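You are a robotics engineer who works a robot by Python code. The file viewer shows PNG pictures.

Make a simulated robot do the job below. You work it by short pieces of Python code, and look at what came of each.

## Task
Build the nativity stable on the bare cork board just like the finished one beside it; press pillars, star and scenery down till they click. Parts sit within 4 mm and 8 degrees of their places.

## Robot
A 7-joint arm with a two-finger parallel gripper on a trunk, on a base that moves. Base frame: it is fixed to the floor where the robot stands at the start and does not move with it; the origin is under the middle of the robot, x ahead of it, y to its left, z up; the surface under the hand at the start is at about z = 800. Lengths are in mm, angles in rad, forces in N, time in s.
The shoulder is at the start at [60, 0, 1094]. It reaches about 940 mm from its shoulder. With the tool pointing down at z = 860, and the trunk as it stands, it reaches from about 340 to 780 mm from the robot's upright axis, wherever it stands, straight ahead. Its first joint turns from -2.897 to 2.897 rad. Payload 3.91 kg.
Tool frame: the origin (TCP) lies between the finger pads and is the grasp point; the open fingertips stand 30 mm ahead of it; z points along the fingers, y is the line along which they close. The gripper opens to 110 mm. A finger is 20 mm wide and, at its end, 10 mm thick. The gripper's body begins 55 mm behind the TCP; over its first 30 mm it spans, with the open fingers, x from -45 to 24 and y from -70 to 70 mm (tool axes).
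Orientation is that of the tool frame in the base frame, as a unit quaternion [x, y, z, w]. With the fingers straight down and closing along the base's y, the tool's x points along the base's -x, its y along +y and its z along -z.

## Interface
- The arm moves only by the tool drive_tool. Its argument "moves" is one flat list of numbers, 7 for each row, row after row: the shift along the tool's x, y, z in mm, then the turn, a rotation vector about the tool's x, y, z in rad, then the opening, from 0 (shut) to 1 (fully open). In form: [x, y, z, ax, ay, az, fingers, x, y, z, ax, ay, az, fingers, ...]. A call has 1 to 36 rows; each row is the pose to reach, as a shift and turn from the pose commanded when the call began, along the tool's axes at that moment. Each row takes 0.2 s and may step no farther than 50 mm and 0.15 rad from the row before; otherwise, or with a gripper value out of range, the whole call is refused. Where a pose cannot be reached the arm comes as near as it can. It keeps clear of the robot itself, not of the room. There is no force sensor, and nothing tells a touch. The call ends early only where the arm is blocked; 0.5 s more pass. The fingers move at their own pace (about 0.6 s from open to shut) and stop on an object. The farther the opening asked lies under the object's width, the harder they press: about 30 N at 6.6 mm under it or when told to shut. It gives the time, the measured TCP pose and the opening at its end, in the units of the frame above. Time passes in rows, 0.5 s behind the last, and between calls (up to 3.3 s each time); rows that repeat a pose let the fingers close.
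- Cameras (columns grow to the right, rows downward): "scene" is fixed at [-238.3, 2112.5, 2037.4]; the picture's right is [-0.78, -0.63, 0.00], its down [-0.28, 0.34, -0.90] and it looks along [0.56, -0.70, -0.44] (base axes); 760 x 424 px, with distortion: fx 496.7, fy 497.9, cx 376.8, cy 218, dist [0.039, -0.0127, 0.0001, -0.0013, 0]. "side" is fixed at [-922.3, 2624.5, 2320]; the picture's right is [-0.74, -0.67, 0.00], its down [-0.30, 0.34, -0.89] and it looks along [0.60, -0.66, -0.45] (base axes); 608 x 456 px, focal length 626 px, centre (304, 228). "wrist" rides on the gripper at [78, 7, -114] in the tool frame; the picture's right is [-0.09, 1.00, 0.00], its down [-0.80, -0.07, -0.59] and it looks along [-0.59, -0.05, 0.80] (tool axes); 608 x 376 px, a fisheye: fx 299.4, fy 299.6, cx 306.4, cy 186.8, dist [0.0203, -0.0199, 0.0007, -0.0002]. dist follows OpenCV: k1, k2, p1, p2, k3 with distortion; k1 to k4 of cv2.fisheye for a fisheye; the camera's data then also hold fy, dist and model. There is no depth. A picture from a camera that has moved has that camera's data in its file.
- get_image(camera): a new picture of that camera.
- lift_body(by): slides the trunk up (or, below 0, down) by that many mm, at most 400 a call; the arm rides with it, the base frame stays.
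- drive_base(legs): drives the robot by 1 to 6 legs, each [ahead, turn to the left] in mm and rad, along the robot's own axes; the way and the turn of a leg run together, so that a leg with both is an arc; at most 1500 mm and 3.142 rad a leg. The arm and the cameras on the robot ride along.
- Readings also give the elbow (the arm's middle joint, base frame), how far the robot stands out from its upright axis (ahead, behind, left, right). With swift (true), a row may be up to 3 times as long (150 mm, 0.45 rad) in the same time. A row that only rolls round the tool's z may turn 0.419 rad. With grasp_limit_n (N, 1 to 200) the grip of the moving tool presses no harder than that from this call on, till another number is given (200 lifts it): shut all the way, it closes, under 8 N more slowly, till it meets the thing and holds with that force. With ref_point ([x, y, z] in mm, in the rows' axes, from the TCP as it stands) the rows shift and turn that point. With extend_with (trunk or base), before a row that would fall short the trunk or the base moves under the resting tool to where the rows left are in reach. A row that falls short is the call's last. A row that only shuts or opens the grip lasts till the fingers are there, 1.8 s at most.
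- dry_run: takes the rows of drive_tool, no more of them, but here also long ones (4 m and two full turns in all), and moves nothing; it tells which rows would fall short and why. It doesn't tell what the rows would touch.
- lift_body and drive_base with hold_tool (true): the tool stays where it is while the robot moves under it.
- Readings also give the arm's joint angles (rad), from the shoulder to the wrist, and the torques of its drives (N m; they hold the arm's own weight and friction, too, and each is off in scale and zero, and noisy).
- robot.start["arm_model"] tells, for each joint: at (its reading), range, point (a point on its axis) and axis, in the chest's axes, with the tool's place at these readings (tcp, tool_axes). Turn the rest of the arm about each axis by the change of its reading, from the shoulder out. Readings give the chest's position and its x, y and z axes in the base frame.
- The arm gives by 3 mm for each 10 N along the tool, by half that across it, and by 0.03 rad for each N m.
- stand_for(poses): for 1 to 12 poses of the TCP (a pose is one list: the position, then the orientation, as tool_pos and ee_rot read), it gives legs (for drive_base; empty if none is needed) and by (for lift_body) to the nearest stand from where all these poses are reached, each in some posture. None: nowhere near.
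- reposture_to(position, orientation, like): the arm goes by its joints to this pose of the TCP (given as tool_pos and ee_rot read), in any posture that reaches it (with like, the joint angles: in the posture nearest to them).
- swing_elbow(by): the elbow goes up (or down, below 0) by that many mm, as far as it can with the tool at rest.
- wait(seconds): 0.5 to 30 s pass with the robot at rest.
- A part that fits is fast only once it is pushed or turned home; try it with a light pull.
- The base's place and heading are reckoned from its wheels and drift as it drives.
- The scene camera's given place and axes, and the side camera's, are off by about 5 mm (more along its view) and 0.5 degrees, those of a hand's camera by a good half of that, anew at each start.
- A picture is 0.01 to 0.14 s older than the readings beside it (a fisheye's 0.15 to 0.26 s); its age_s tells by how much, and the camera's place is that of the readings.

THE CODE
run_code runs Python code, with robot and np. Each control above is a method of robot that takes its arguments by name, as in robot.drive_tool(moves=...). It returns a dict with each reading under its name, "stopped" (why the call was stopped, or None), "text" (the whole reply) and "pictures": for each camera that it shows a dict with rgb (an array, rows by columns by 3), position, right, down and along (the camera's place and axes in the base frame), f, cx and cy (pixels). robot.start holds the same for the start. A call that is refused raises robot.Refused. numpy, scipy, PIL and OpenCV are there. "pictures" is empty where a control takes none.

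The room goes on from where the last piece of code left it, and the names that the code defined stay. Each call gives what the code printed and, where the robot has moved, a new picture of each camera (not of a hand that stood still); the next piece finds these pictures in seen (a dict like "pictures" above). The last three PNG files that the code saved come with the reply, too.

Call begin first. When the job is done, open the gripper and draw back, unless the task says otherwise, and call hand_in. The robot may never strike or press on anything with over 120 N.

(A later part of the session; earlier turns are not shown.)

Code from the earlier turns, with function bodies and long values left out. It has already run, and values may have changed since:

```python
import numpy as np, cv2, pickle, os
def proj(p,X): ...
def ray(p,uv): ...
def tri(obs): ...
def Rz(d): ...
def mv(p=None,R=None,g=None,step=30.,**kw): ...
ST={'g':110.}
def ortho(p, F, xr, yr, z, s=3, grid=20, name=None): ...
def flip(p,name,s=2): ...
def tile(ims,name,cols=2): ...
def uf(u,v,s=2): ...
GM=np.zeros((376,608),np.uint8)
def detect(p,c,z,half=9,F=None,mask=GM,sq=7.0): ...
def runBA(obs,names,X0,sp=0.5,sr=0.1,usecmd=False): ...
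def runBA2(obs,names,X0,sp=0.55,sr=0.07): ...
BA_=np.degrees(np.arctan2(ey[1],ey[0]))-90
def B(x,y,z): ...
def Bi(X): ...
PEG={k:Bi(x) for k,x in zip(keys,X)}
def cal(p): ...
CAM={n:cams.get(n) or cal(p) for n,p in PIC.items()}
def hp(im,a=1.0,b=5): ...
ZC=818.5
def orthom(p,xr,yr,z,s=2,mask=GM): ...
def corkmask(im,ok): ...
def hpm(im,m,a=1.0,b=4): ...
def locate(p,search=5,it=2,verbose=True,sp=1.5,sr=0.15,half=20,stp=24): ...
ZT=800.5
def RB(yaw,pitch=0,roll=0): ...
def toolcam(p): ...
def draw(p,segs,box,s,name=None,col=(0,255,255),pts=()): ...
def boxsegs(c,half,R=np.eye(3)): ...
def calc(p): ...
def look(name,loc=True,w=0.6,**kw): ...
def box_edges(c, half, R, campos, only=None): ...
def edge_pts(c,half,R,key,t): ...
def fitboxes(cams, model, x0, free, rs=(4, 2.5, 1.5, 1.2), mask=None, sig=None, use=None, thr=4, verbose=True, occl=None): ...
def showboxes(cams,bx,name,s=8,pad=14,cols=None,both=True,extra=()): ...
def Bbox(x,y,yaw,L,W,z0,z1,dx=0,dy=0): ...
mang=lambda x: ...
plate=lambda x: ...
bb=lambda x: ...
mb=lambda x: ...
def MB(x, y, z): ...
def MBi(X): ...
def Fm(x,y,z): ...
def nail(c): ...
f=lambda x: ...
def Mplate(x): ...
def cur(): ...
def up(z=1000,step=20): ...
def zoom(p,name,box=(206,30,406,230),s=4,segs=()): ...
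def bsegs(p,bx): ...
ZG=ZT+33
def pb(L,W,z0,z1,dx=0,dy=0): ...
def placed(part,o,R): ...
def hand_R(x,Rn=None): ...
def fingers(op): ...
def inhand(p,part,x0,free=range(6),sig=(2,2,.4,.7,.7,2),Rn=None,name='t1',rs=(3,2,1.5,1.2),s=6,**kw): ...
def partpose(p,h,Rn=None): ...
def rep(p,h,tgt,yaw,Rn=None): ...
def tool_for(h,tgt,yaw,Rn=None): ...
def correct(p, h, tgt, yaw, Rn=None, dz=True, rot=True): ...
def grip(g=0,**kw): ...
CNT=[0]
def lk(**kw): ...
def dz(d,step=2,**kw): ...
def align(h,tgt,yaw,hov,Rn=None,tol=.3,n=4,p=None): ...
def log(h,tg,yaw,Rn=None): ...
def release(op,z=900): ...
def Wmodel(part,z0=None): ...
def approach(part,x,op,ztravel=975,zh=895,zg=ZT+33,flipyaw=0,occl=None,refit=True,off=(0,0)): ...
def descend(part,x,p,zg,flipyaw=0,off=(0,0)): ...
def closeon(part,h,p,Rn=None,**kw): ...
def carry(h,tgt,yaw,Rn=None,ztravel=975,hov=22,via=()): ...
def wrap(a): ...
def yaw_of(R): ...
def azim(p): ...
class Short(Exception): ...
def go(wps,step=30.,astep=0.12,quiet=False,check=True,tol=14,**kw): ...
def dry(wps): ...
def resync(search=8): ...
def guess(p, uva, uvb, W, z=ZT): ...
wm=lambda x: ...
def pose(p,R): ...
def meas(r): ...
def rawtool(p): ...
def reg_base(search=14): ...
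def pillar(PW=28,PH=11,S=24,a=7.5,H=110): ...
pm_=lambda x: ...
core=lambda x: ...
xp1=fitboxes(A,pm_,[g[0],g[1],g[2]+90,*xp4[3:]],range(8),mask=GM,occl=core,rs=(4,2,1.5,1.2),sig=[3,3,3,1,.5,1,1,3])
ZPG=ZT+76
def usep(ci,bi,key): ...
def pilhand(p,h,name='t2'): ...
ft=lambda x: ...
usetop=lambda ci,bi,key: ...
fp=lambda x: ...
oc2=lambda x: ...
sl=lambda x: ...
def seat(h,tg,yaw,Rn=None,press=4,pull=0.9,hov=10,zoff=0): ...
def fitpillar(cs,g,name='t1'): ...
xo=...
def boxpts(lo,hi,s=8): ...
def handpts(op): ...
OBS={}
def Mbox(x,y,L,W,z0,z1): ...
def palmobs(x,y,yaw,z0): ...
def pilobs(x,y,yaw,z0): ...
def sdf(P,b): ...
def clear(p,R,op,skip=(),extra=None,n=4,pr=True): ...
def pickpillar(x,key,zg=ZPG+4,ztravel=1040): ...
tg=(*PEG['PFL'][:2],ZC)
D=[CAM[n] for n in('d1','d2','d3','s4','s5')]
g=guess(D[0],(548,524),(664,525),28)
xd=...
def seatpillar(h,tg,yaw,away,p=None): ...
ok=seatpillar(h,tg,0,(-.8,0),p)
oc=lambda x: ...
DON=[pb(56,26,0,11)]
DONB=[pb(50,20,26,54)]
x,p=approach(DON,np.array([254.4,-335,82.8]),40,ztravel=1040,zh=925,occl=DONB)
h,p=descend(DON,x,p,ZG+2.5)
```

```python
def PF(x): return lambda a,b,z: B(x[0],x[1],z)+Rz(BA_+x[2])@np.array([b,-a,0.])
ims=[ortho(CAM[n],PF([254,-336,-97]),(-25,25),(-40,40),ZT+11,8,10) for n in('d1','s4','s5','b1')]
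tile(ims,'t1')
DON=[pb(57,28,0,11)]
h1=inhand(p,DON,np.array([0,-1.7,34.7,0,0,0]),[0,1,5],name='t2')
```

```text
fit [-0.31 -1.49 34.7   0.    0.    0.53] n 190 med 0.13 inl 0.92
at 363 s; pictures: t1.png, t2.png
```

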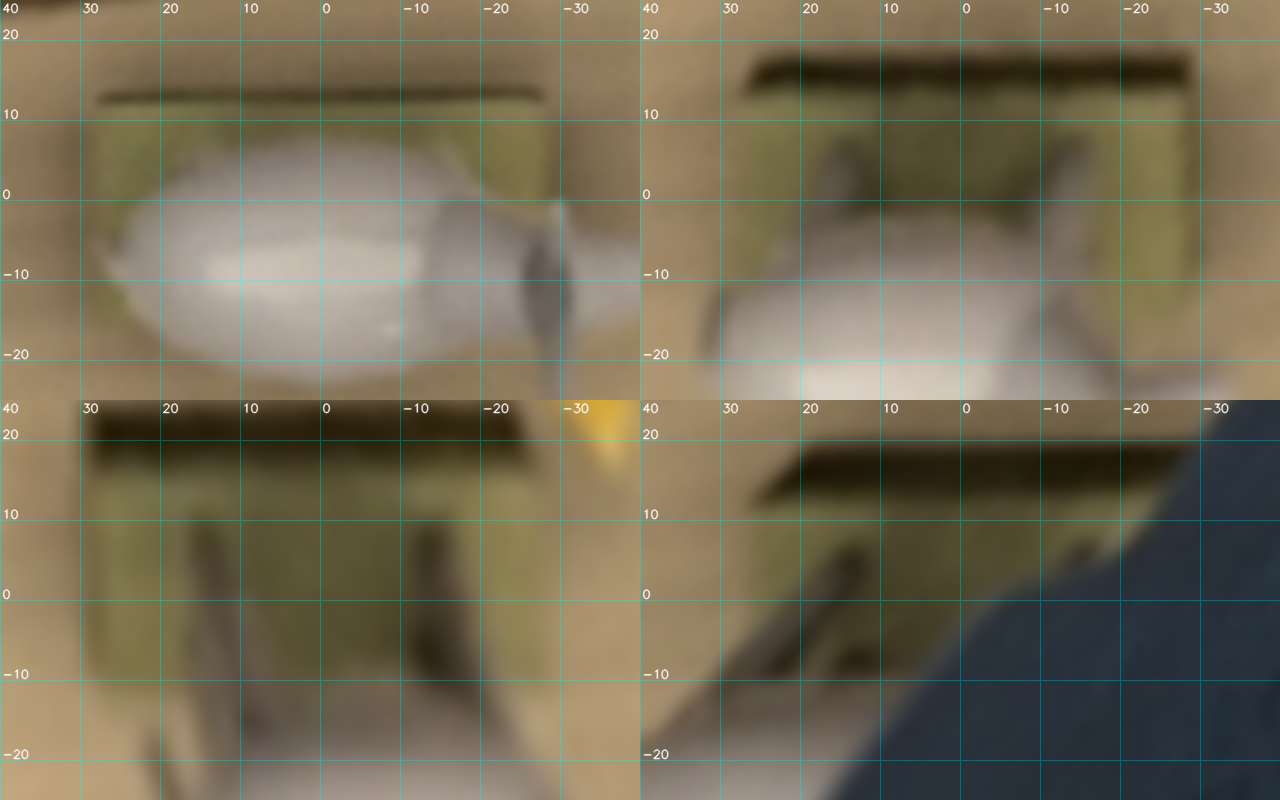

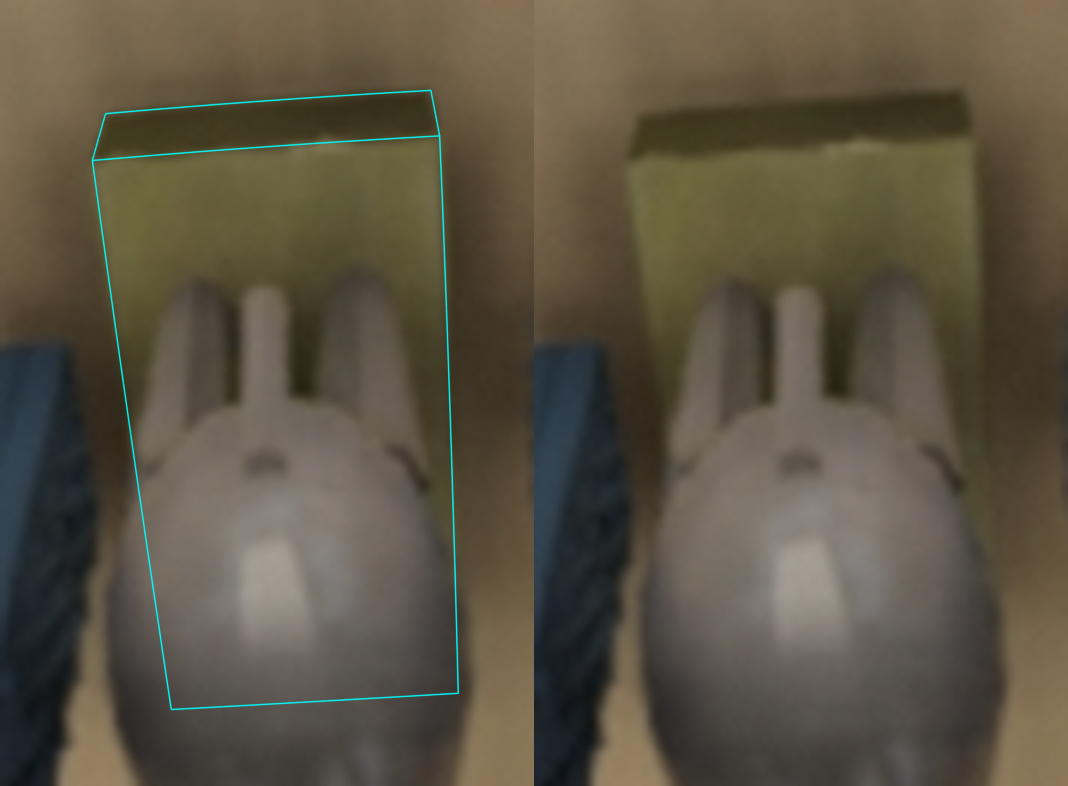

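```python
DON=[pb(56,28,0,11)]
mv(ST['p']+ST['R']@[0,-1.5,0],quiet=True);p=lk()
h=closeon(DON,np.array([0.2,0,34.7,0,0,0]),p);OBS.pop('donkey')
tg=(*PEG['donkey'][:2],ZC)
pt,Rt=tool_for(h,tg,90);clear(pt,Rt,40,skip=('board','table'))
p=carry(h,tg,90,ztravel=1030)
h=inhand(p,DON,h,[0,1,5],name='t2');rep(p,h,tg,90)
p=align(h,tg,90,10.5,p=p,tol=.4,n=3)
```

```text
locate: too few 0
fit [-0.01  0.82 34.7   0.    0.    0.48] n 193 med 0.14 inl 0.95
opening 27.4
[(12.6, 'upper', 'PFR'), (22.0, 'body', 'PFR'), (25.6, 'finger', 'manger'), (39.0, 'cam', 'PFR')]
fit [-0.27 -0.11 34.7   0.    0.    0.06] n 161 med 0.11 inl 0.99
part err [ 1.48 -0.98 22.93] rot [ 0.18  0.2  -0.11] | tool true-cmd [ 1.33 -1.36  0.93]
part err [0.01 0.31 9.63] rot [-0.05 -0.15 -0.08] | tool true-cmd [ 1.25 -1.02  0.06]
at 374 s; pictures: scene, wrist, side, t2.png
```

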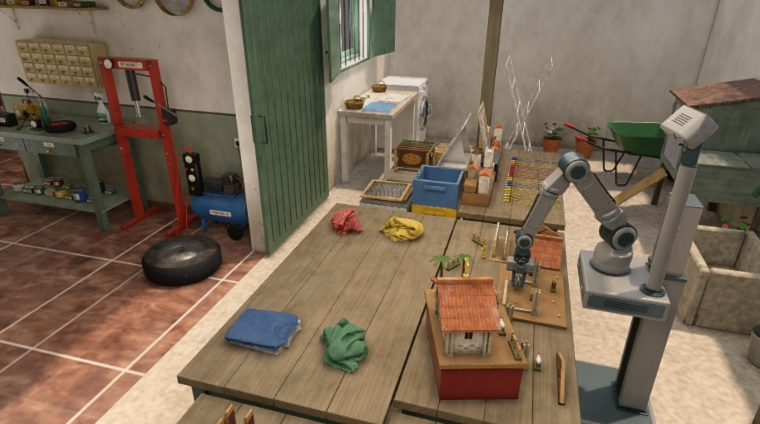

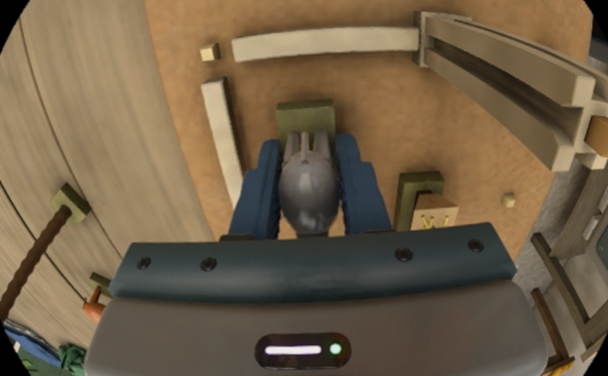

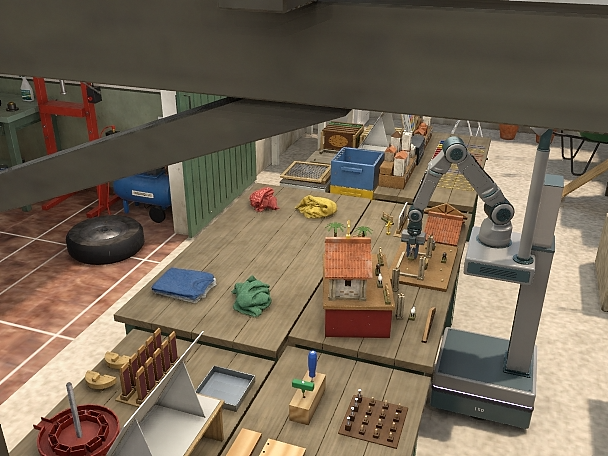

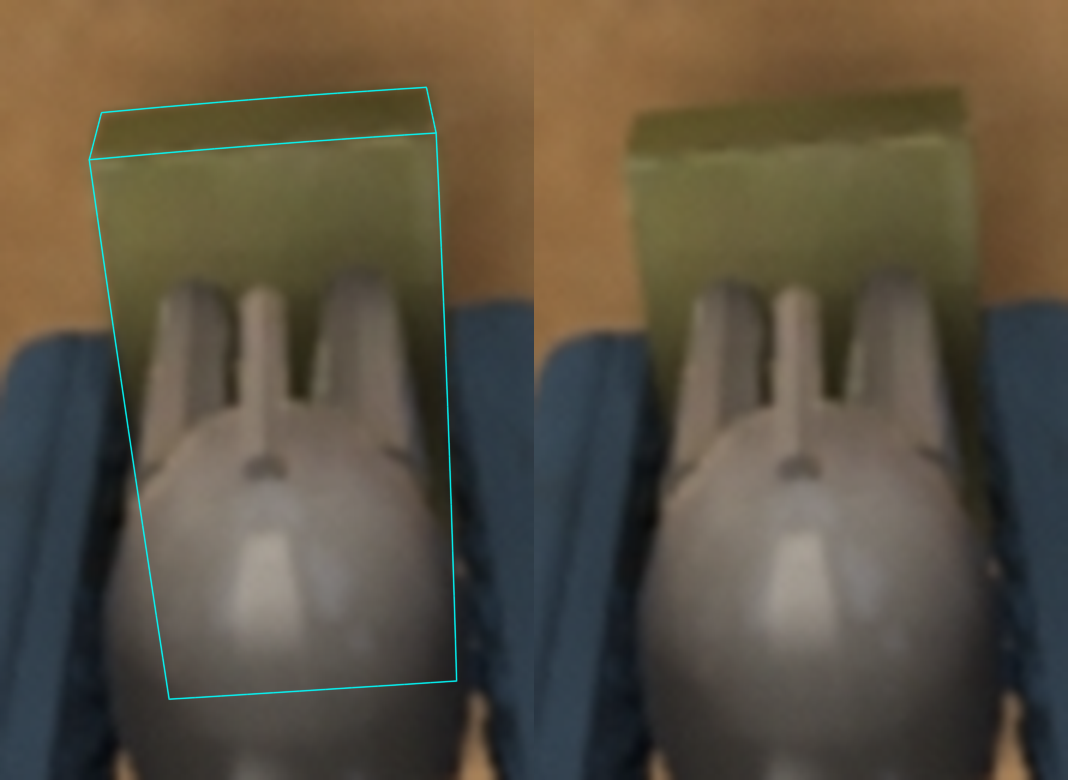

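```python
def seat(h,tg,yaw,Rn=None,press=4,pull=0.95,hov=10):
    dz(-(hov-4.5));p,e=log(h,tg,yaw,Rn)
    if e[2]>6.5: print('STALLED');return False
    dz(-(e[2]+press),1.5);p,e=log(h,tg,yaw,Rn)
    if e[2]>1.6: print('NOT DOWN');return False
    z0=e[2];f=p['pt'][2]-p['cmd_p'][2]
    dz(f+pull,1.2);p,e=log(h,tg,yaw,Rn)
    ok=e[2]-z0<.25;print('held' if ok else 'LOOSE')
    if not ok: return False
    dz(-pull-2.5);dz(2);p,e=log(h,tg,yaw,Rn)
    return ok and e[2]-z0<.3
ok=seat(h,tg,90,hov=9.7);print(ok)
if ok:
    release(40,1040);OBS['donkey']=[Bbox(13,-46,0,28,76,ZC,ZC+75)]
tc=toolcam(p)
for xf in (24,30,36):
    d=ray(tc,[(112,290),(516,272),(113,300),(85,374),(518,283),(549,368),(125,243),(490,224)]);t=(xf-tc['position'][0])/d[:,0];print(xf,(tc['position']+d*t[:,None])[:,1:].round(0).tolist())
sd=robot.get_image(camera='side')['pictures']['side'];sn=robot.get_image(camera='scene')['pictures']['scene']
ims=[]
for c in (sd,sn):
    sg=[(ST['p']+ST['R']@a,ST['p']+ST['R']@b) for lo,hi in [((-45,-70,-85),(24,70,-55)),((-48,-75,-140),(38,75,-85)),((40,-13,-140),(100,27,-94))] for a,b in boxsegs((np.array(lo)+hi)/2,(np.array(hi)-lo)/2)]
    q=proj(c,ST['p']+[0,0,100])[0].astype(int);bx=(q[0]-35,q[1]-40,q[0]+35,q[1]+40)
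    ims+=[draw(c,sg,bx,9),draw(c,[],bx,9)]
tile(ims,'t1')
```

```text
part err [-0.03  0.51  4.3 ] rot [-0.05 -0.13 -0.08] | tool true-cmd [ 1.23 -0.81 -0.07]
   cmd part z 4.37 [1.0, -25.57, 1.67, -2.13, -0.34, -0.05, -0.12]
part err [ 0.11  0.45 -0.69] rot [ 0.17 -0.17 -0.09] | tool true-cmd [ 1.34 -1.01  3.24]
   cmd part z -3.93 [1.05, -20.14, 1.66, -0.53, -0.43, 0.16, -0.13]
part err [ 0.12  0.42 -0.64] rot [ 0.19 -0.17 -0.08] | tool true-cmd [ 1.35 -1.05 -0.9 ]
   cmd part z 0.26 [0.43, -25.19, 1.56, -1.25, -0.44, 0.44, -0.09]
held
part err [ 0.14  0.42 -0.62] rot [ 0.17 -0.17 -0.09] | tool true-cmd [ 1.37 -1.04  0.57]
   cmd part z -1.19 [0.65, -22.75, 1.98, -1.75, -0.33, 0.03, -0.13]
True
24 [[-51.0, -76.0], [53.0, -76.0], [-49.0, -79.0], [-49.0, -101.0], [52.0, -80.0], [51.0, -103.0], [-55.0, -58.0], [53.0, -59.0]]
30 [[-45.0, -80.0], [48.0, -80.0], [-43.0, -83.0], [-43.0, -102.0], [47.0, -83.0], [46.0, -104.0], [-49.0, -64.0], [48.0, -64.0]]
36 [[-39.0, -84.0], [43.0, -84.0], [-37.0, -86.0], [-37.0, -103.0], [42.0, -87.0], [41.0, -105.0], [-42.0, -70.0], [43.0, -70.0]]
at 384 s; pictures: scene, wrist, side, t1.png
```

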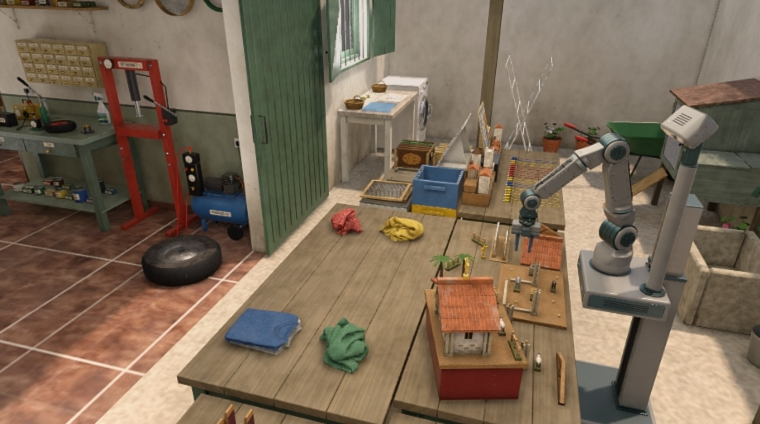

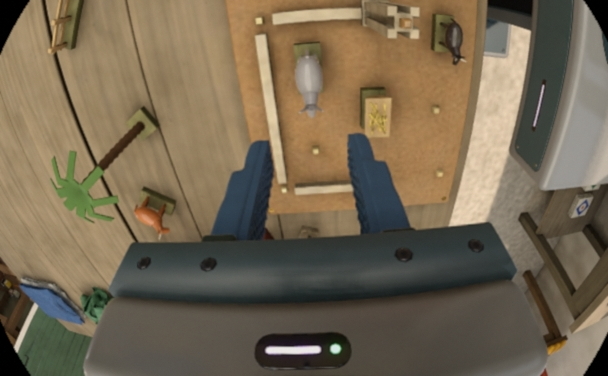

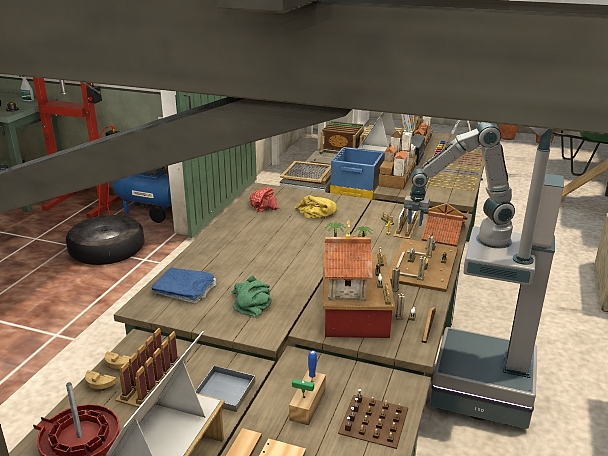

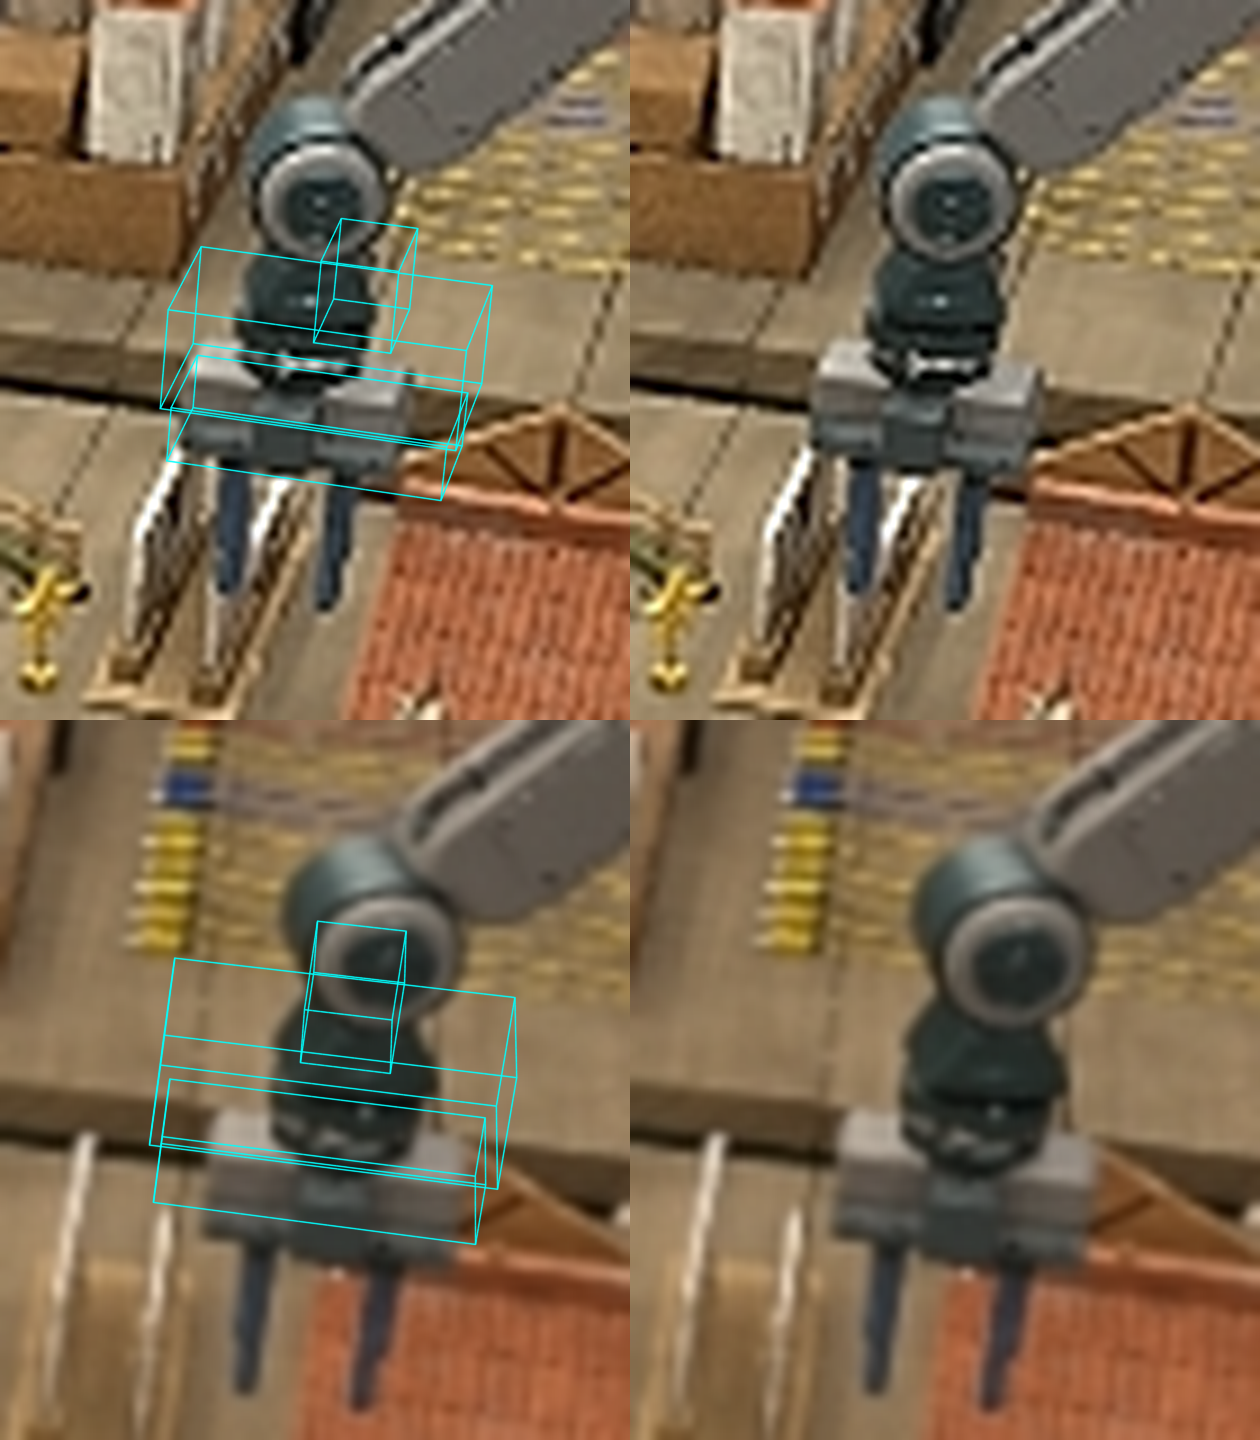

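```python
def handpts(op):
    o=op/2;H={};w=max(58,o+16)
    H['finger']=np.vstack([boxpts((-10,o,0),(10,o+10,30),4),boxpts((-10,-o-10,0),(10,-o,30),4),boxpts((-11,o,-55),(11,o+17,0),5),boxpts((-11,-o-17,-55),(11,-o,0),5)])
    H['body']=boxpts((-45,-w,-110),(26,w,-55),5)
    H['cam']=boxpts((40,-13,-145),(102,27,-94))
    a,z=np.meshgrid(np.linspace(0,2*np.pi,24),np.arange(-260,-109,10));H['wrist']=np.stack([48*np.cos(a).ravel(),48*np.sin(a).ravel(),z.ravel()],1)
    return H
OX=[pb(60,28,0,11)];OXB=[pb(54,22,26,54)]
x0=np.array([274.4,130.7,146.4])
for z in (0,30,60,90,120): clear(B(*x0[:2],ZG+2+z),RB(x0[2]),42,skip=('ox','table'))
tg=(*PEG['ox'][:2],ZC)
clear(B(13,53,ZC+34),RB(-90),42,skip=('board','table'))
print(dry([(B(*x0[:2],1040),RB(x0[2]),None),(B(*x0[:2],ZG+2),None,None)]))
x,p=approach(OX,x0,42,ztravel=1050,zh=925,occl=OXB)
h,p=descend(OX,x,p,ZG+2);print(meas(ST['last'])[0][2])
h1=inhand(p,OX,h,[0,1,5],name='t2')
```

```text
[(21.8, 'body', 'palm'), (36.7, 'wrist', 'palm'), (38.1, 'body', 'model'), (45.0, 'cam', 'palm')]
[(21.8, 'body', 'palm'), (37.8, 'wrist', 'palm'), (38.1, 'body', 'model'), (45.0, 'cam', 'palm')]
[(21.8, 'body', 'palm'), (38.1, 'body', 'model'), (45.1, 'finger', 'palm'), (50.5, 'cam', 'palm')]
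[(25.9, 'body', 'palm'), (44.1, 'body', 'model'), (45.1, 'finger', 'palm'), (65.6, 'wrist', 'model')]
[(45.1, 'finger', 'palm'), (48.8, 'body', 'model'), (49.1, 'body', 'palm'), (65.6, 'wrist', 'model')]
[(19.2, 'body', 'PFL'), (21.3, 'body', 'donkey'), (25.5, 'finger', 'manger'), (41.0, 'finger', 'PFL')]
every row is in reach
locate: too few 0
fit [273.89 131.51 146.64] n 99 med 0.17 inl 0.85
nloc 0 offset [-1.56  0.66  0.87]
locate: too few 0
pred h [ 0.78 -0.11 34.83  0.    0.    0.  ] nloc 0
834.9999999999999
fit [ 1.14 -0.32 34.83  0.    0.   -0.33] n 123 med 0.16 inl 0.93
at 392 s; pictures: scene, wrist, side, t1.png, t2.png
```

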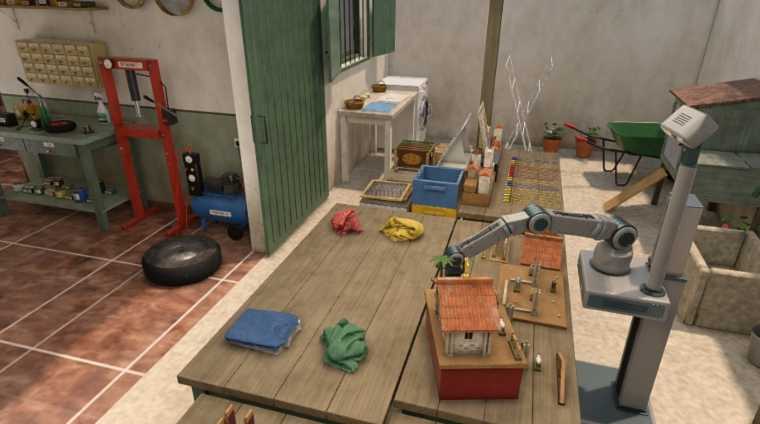

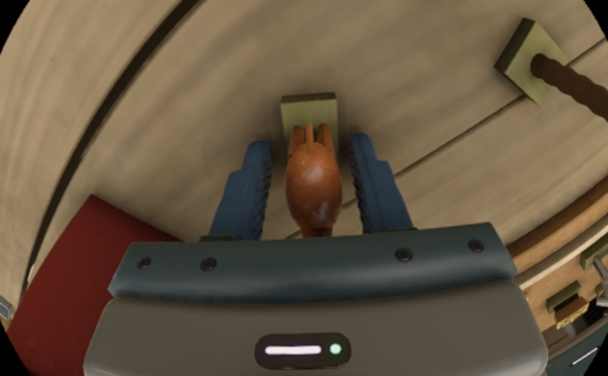

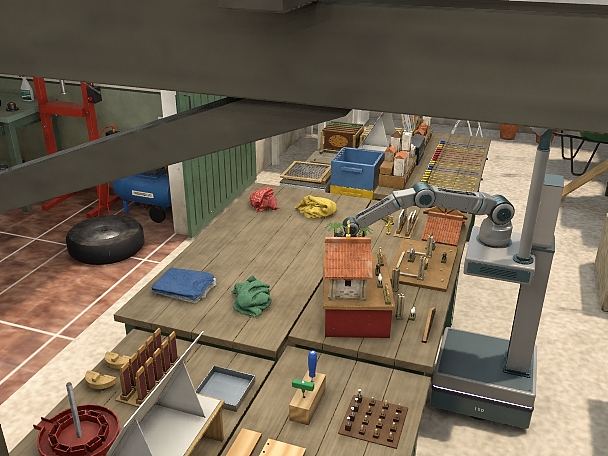

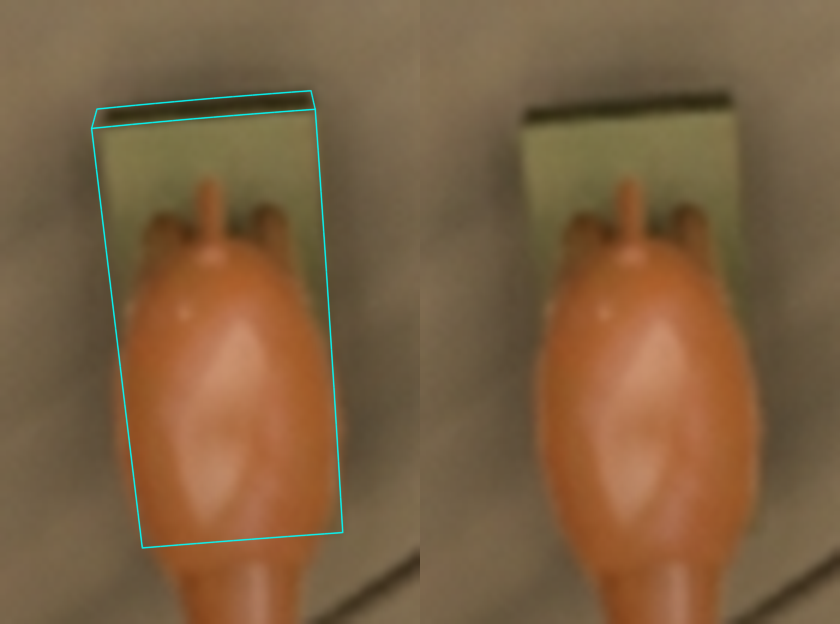

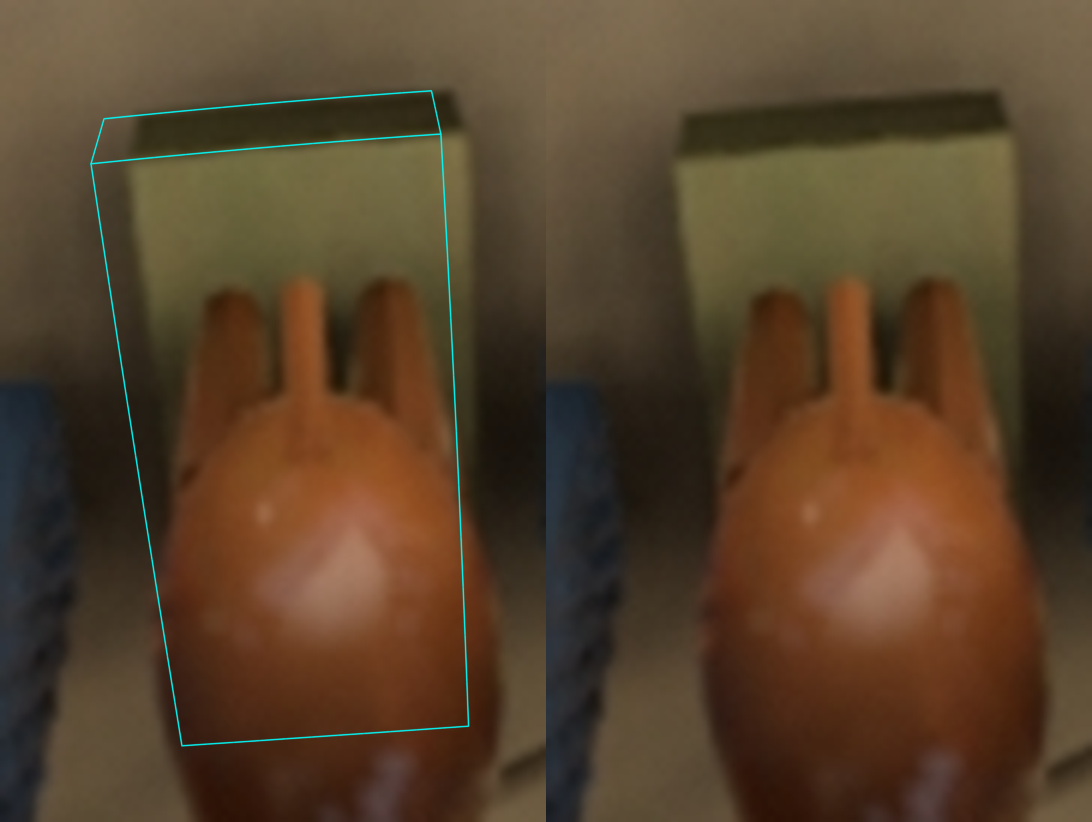

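```python
OX=[pb(60,27,0,11)]
h1=inhand(p,OX,np.array([1,2.3,34.8,0,0,0]),[0,1,5],name=None)
mv(ST['p']+ST['R']@[0,h1[1]*.8,0],quiet=True);p=lk()
h=closeon(OX,np.array([1,.3,34.8,0,0,0]),p);OBS.pop('ox')
p=carry(h,tg,-90,ztravel=1050)
h=inhand(p,OX,h,[0,1,5],name='t2');rep(p,h,tg,-90)
p=align(h,tg,-90,10.5,p=p,tol=.4,n=3)
```

```text
fit [ 1.15  1.87 34.8   0.    0.    0.28] n 179 med 0.15 inl 0.94
locate: too few 0
fit [ 0.92  0.73 34.8   0.    0.    0.  ] n 173 med 0.15 inl 0.97
opening 26.4
fit [ 0.47  0.2  34.8   0.    0.   -0.36] n 146 med 0.18 inl 0.97
part err [-0.28  0.01 20.44] rot [-0.05 -0.05  0.54] | tool true-cmd [-0.36  0.49 -1.56]
part err [ 0.71  0.14 11.01] rot [-0.07 -0.06  0.05] | tool true-cmd [ 0.32  0.67 -1.05]
part err [-0.26  0.04 10.72] rot [-0.07 -0.05  0.05] | tool true-cmd [ 0.03  0.76 -0.83]
at 409 s; pictures: scene, wrist, side, t2.png
```

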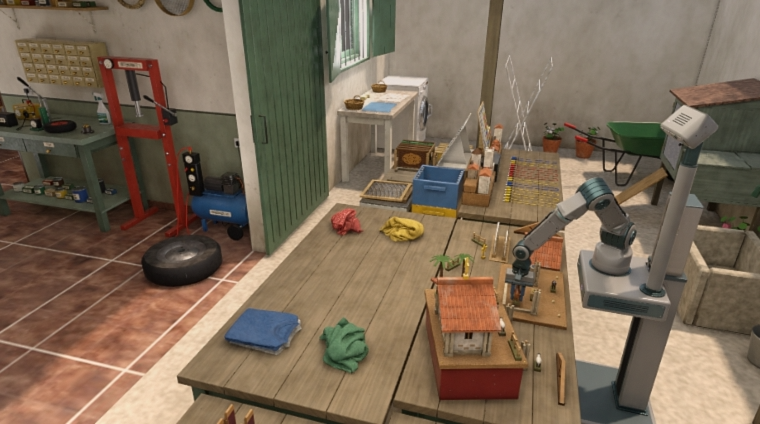

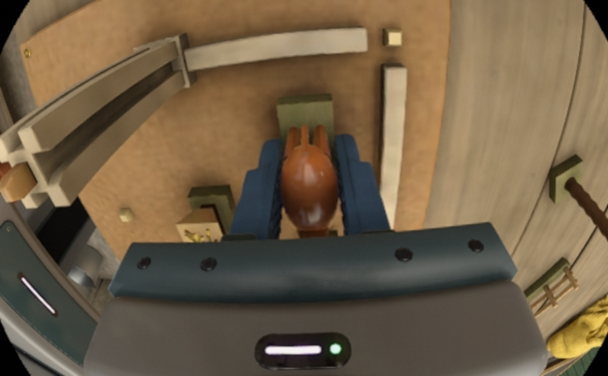

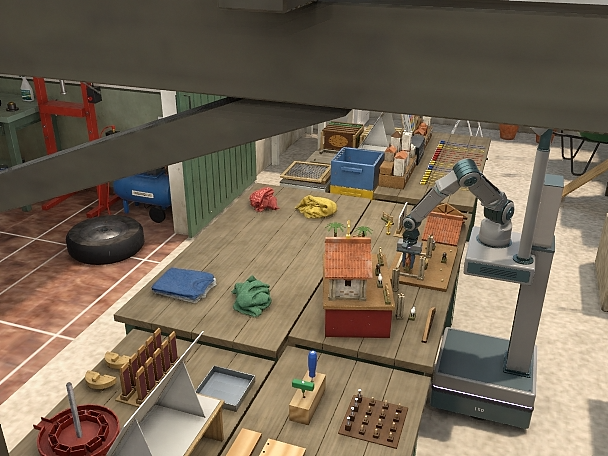

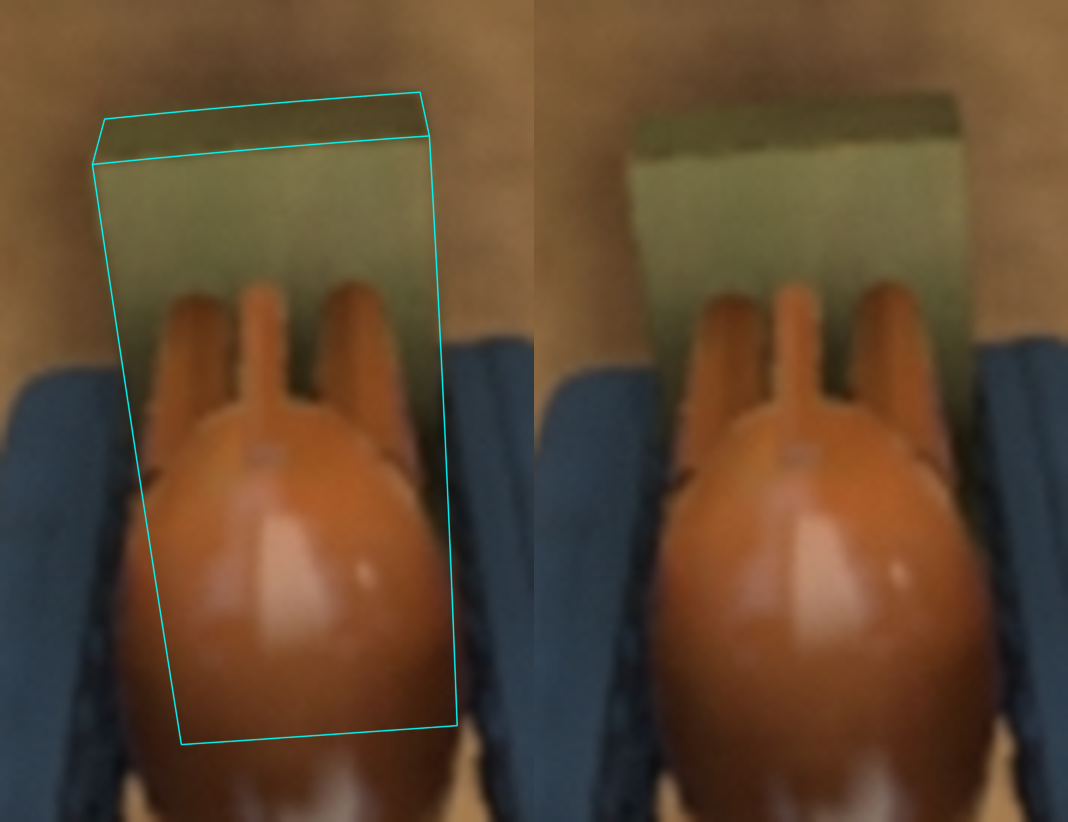

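```python
def seat(h,tg,yaw,Rn=None,press=4,pull=1.0,hov=10):
    o0=CAM['k%d'%CNT[0]];o0=o0['pt'][2]-o0['cmd_p'][2]
    dz(-(hov-4.5));p,e=log(h,tg,yaw,Rn)
    if e[2]>6.5: print('STALLED');return False
    off=(o0+p['pt'][2]-p['cmd_p'][2])/2*.8
    dz(-(e[2]+press),1.5);p,e=log(h,tg,yaw,Rn)
    if e[2]>1.6: print('NOT DOWN');return False
    z0=e[2];f=p['pt'][2]-p['cmd_p'][2]-off
    dz(f+pull,1.2);p,e=log(h,tg,yaw,Rn)
    ok=e[2]-z0<.25;print('held' if ok else 'LOOSE','free offset %.2f'%off)
    if not ok: return False
    dz(-pull-2.5);dz(2);p,e=log(h,tg,yaw,Rn)
    return ok and e[2]-z0<.3
ok=seat(h,tg,-90,hov=10.7);print(ok)
if ok:
    release(40,1050);OBS['ox']=[Bbox(13,47,0,28,76,ZC,ZC+66)]
    mv(B(-70,400,1010),RB(10),110);pa=look('g1');flip(pa,'t1')
    mv(B(-70,380,1010),RB(80),110);pb_=look('g2');flip(pb_,'t2')
    print(ST['last']['joint angles'],ST['last']['elbow'])
```

```text
part err [ 0.3  -0.65  5.03] rot [-0.07 -0.03  0.03] | tool true-cmd [ 0.6   0.07 -0.32]
   cmd part z 5.35 [1.07, -26.05, -2.83, -2.38, -0.34, 0.0, -0.13]
part err [-0.02 -0.27  0.03] rot [-0.01  0.06  0.04] | tool true-cmd [0.33 0.41 3.71]
   cmd part z -3.68 [0.86, -22.71, -0.34, -1.53, 0.02, -0.08, -0.18]
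part err [ 0.   -0.03  2.88] rot [ 0.29  0.1  -0.  ] | tool true-cmd [0.38 0.46 1.39]
   cmd part z 1.49 [0.99, -26.18, -2.62, -2.42, -0.34, -0.04, -0.17]
LOOSE free offset -0.46
False
at 415 s; pictures: scene, wrist, side
```

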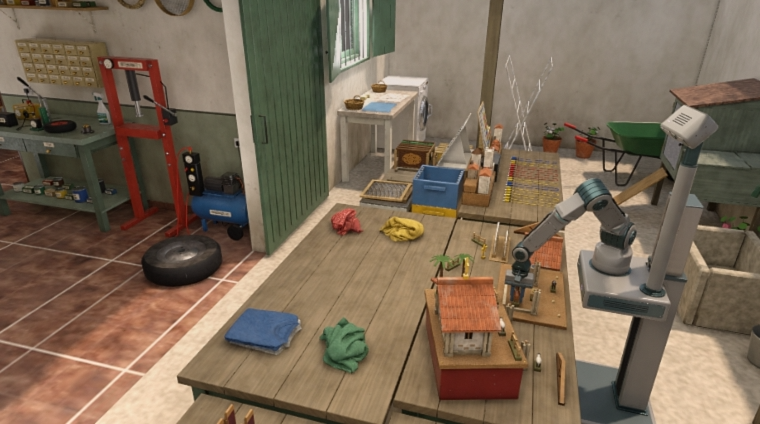

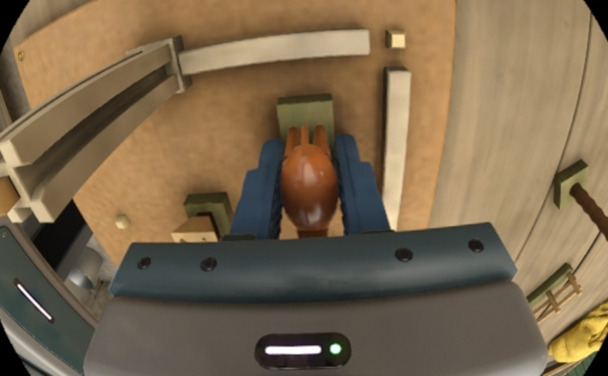

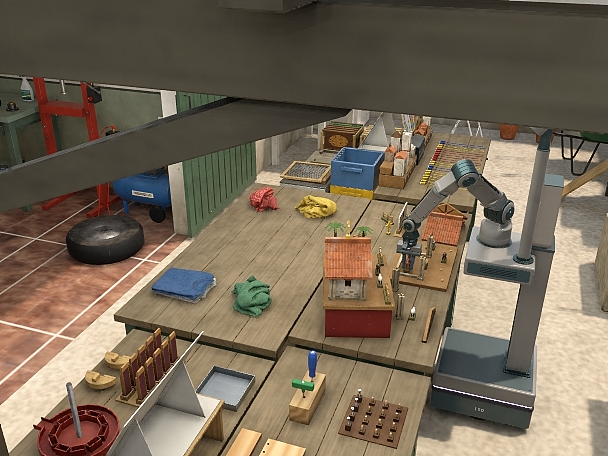

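```python
def qlog(h,tg,yaw,Rn=None):
    p=lk();o,R=partpose(p,h,Rn);e=Bi(o)-np.asarray(tg);off=p['pt'][2]-p['cmd_p'][2]
    print('  e',e,'off %.2f'%off,'n',p.get('nloc'),'J2',ST['last']['joint torques'][1]);return p,e,off
def seat(h,tg,yaw,Rn=None,hov=10,pull=-.8,press=3.5):
    dz(-(hov-4.8),1.5);p,e,off=qlog(h,tg,yaw,Rn)
    if e[2]>6.8: print('STALLED');return False
    zs=[e[2]];mo=9
    for i in range(9):
        dz(-1,1);p,e,off=qlog(h,tg,yaw,Rn);zs.append(e[2])
        if abs(zs[-1]-zs[-2])<.12 and off>1.0: break
    z0=e[2]
    if z0>1.6: print('NOT DOWN');return False
    dz(-(press-off) if off<press else 0,1);p,e,off=qlog(h,tg,yaw,Rn);z0=e[2]
    dz(off-1.2,1);p,e,off=qlog(h,tg,yaw,Rn)
    while off>pull:
        dz(min(.7,off-pull+.05),1);p,e,off=qlog(h,tg,yaw,Rn)
        if e[2]-z0>.3: print('LOOSE');return False
    dz(-1.6,1);p,e,off=qlog(h,tg,yaw,Rn)
    print('held');return e[2]-z0<.3
dz(10,2);p=align(h,tg,-90,10.5,tol=.5,n=2)
ok=seat(h,tg,-90,hov=Bi(partpose(p,h)[0])[2]-ZC);print(ok)
if ok:
    release(40,1050);OBS['ox']=[Bbox(13,47,0,28,76,ZC,ZC+66)]
    mv(B(-70,400,1010),RB(10),110);pa=look('g1');flip(pa,'t1')
    mv(B(-70,380,1010),RB(80),110);pb_=look('g2');flip(pb_,'t2')
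    print(ST['last']['joint angles'],ST['last']['elbow'])
```

```text
part err [-0.87 -0.06 10.23] rot [-0.24 -0.04 -0.01] | tool true-cmd [ 0.15  0.74 -0.21]
part err [ 0.52 -0.53 11.04] rot [ 0.24  0.07 -0.02] | tool true-cmd [0.71 0.06 0.32]
  e [-0.4  -0.01  4.65] off 0.17 n 74 J2 -26.73
  e [-0.27  0.03  3.51] off 0.03 n 74 J2 -26.42
  e [-0.21 -0.04  2.29] off -0.18 n 75 J2 -26.5
  e [-0.2  -0.03  2.08] off 0.60 n 74 J2 -26.52
  e [-0.15  0.    0.85] off 0.37 n 71 J2 -26.84
  e [-0.04 -0.26  0.04] off 0.57 n 74 J2 -26.31
  e [-0.06 -0.26  0.05] off 1.58 n 74 J2 -25.01
  e [-0.05 -0.29  0.01] off 3.45 n 74 J2 -22.25
  e [-0.04 -0.27  0.01] off 1.21 n 72 J2 -25.38
  e [-0.01 -0.26  0.07] off 0.56 n 70 J2 -26.88
  e [-0.05 -0.27  0.06] off -0.15 n 73 J2 -27.75
  e [-0.04 -0.27  0.03] off -0.88 n 73 J2 -28.18
  e [-0.06 -0.25  0.06] off 0.76 n 74 J2 -26.67
held
True
t 440.0 pos [ 193.47  690.28 1008.9 ] err [-1.27  0.88 -1.1 ] rot [-0.36  0.01  0.14] open 109.9 stopped None
locate n 11 inl 11 med px 0.15 corr [ 0.51 -0.2   0.89 -0.02 -0.02  0.01]
t 443.3 pos [ 199.88  671.95 1010.1 ] err [-2.5   1.03  0.1 ] rot [-0.18  0.14  0.  ] open 109.9 stopped None
locate: too few 0
[-1.229, 0.757, -0.23, 1.318, 0.182, 1.089, -0.421] [140.8, 348.2, 1343.1]
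at 444 s; pictures: scene, wrist, side, t1.png, t2.png
```

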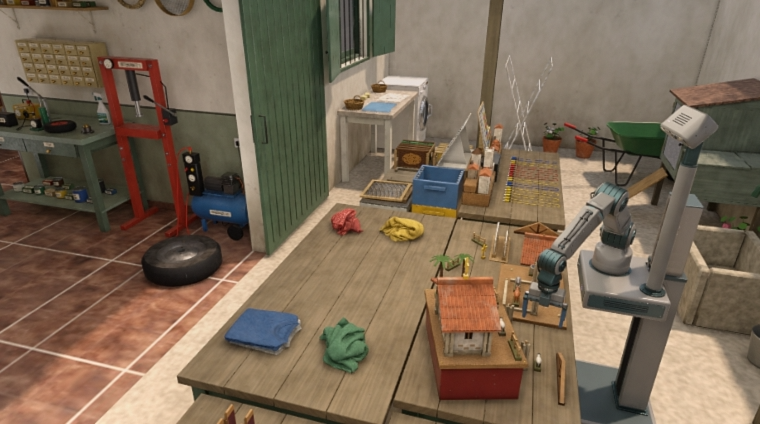

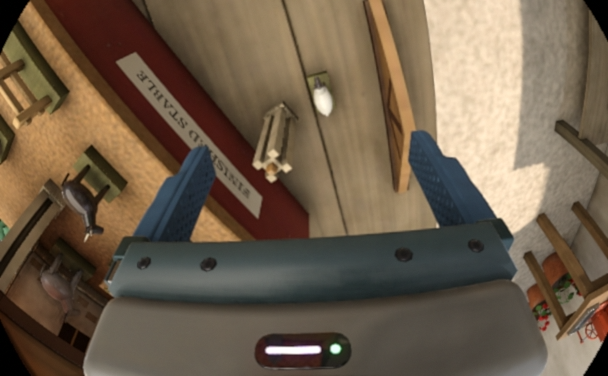

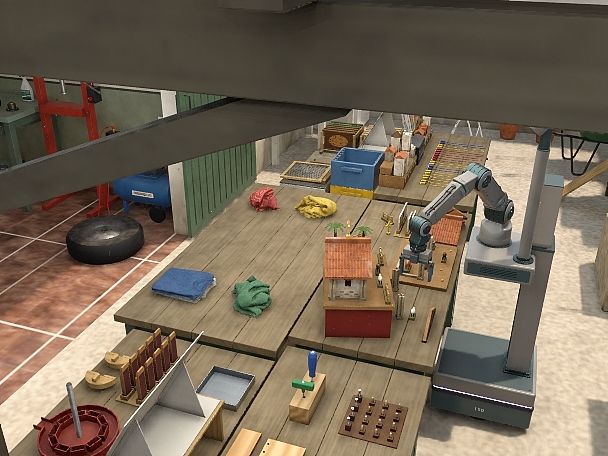

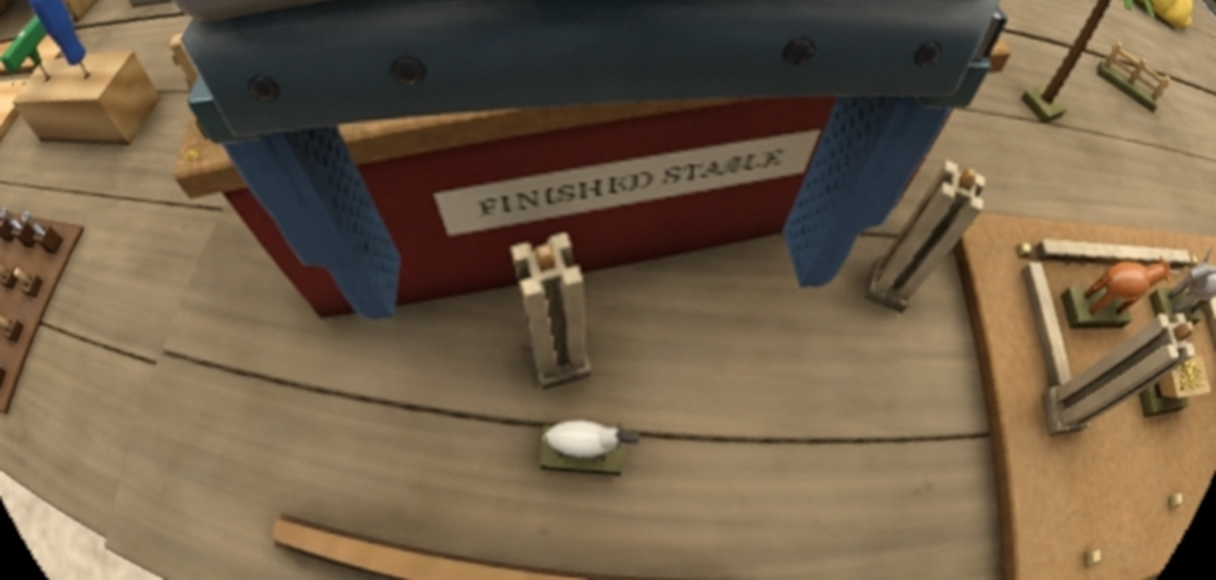

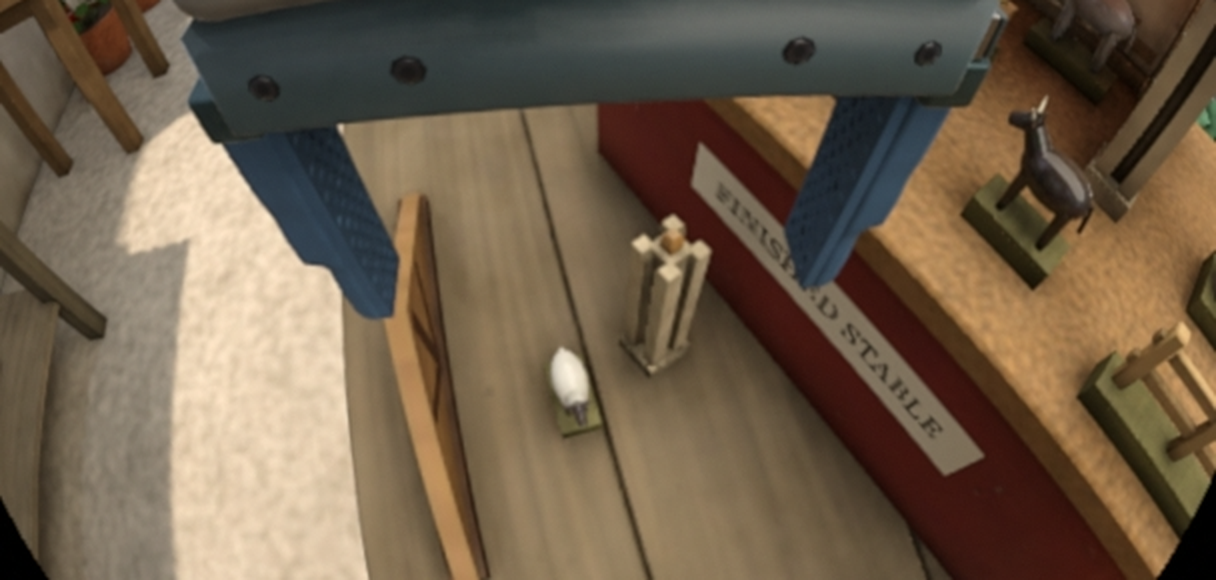

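```python
Gc=[CAM['g1'],CAM['g2']]
X_,e=tri([(Gc[0],uf(546,263)),(Gc[1],uf(672,249))]);g=guess(Gc[0],(542,388),(590,376),28);print(Bi(X_),e,g)
xp3=fitpillar(Gc+[CAM['a2']],[g[0],g[1],g[2]+90]);OBS['pil3']=pilobs(*xp3,ZT)
g=guess(Gc[0],(541,471),(621,474),22);print(g)
xs=fitboxes(Gc+[CAM['a1'],CAM['a2']],plate,g+[42,22,11],range(5),mask=GM,sig=[5,5,5,3,2,1],occl=lambda x:[Bbox(x[0],x[1],x[2],36,16,ZT+22,ZT+42)])
for key,x in (('pil3',xp3),('pil1',xp1)):
    for k in (-1,0,1,2):
        for zg in (ZPG+2,ZPG+25):
            o=sorted(sum([clear(B(*x[:2],z),RB(x[2]+90*k),42,skip=(key,'table'),pr=False)[:2] for z in(zg,zg+30,zg+60,zg+90,zg+130)],[]))
            print(key,round(x[2]+90*k),zg,o[:2])
```

```text
guess L 27.9
[-25.72 424.85 908.74] [0.67, 0.66] [np.float64(-25.43661330253444), np.float64(424.8571840395898), np.float64(-68.89554761079273)]
fit [-26.35 425.09  23.14] n 198 med 0.33 inl 0.70
guess L 42.4
[np.float64(-78.55756436145145), np.float64(406.7759153338317), np.float64(-86.35482751294124)]
fit [-78.46 406.84 -88.57  42.11  22.12  11.  ] n 278 med 0.16 inl 0.95
pil3 -67 878.5 [(-16.4, 'body', 'model'), (5.2, 'body', 'model')]
pil3 -67 901.5 [(-1.8, 'body', 'model'), (6.6, 'finger', 'model')]
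pil3 23 878.5 [(-4.6, 'body', 'model'), (5.2, 'body', 'model')]
pil3 23 901.5 [(-1.8, 'body', 'model'), (21.1, 'body', 'model')]
pil3 113 878.5 [(-14.7, 'body', 'model'), (5.2, 'body', 'model')]
pil3 113 901.5 [(-1.8, 'body', 'model'), (6.6, 'finger', 'model')]
pil3 203 878.5 [(-9.5, 'cam', 'model'), (-5.8, 'cam', 'model')]
pil3 203 901.5 [(-9.5, 'cam', 'model'), (14.3, 'body', 'model')]
pil1 -112 878.5 [(-13.0, 'body', 'model'), (-8.8, 'cam', 'model')]
pil1 -112 901.5 [(-8.8, 'cam', 'model'), (-1.8, 'body', 'model')]
pil1 -22 878.5 [(-23.3, 'body', 'model'), (-6.9, 'body', 'model')]
pil1 -22 901.5 [(-6.9, 'body', 'model'), (-6.9, 'body', 'model')]
pil1 68 878.5 [(-24.8, 'body', 'model'), (-8.6, 'body', 'model')]
pil1 68 901.5 [(-8.6, 'body', 'model'), (-8.6, 'body', 'model')]
pil1 158 878.5 [(-8.7, 'body', 'model'), (4.8, 'cam', 'model')]
pil1 158 901.5 [(-1.8, 'body', 'model'), (4.8, 'cam', 'model')]
at 444 s; pictures: t1.png
```

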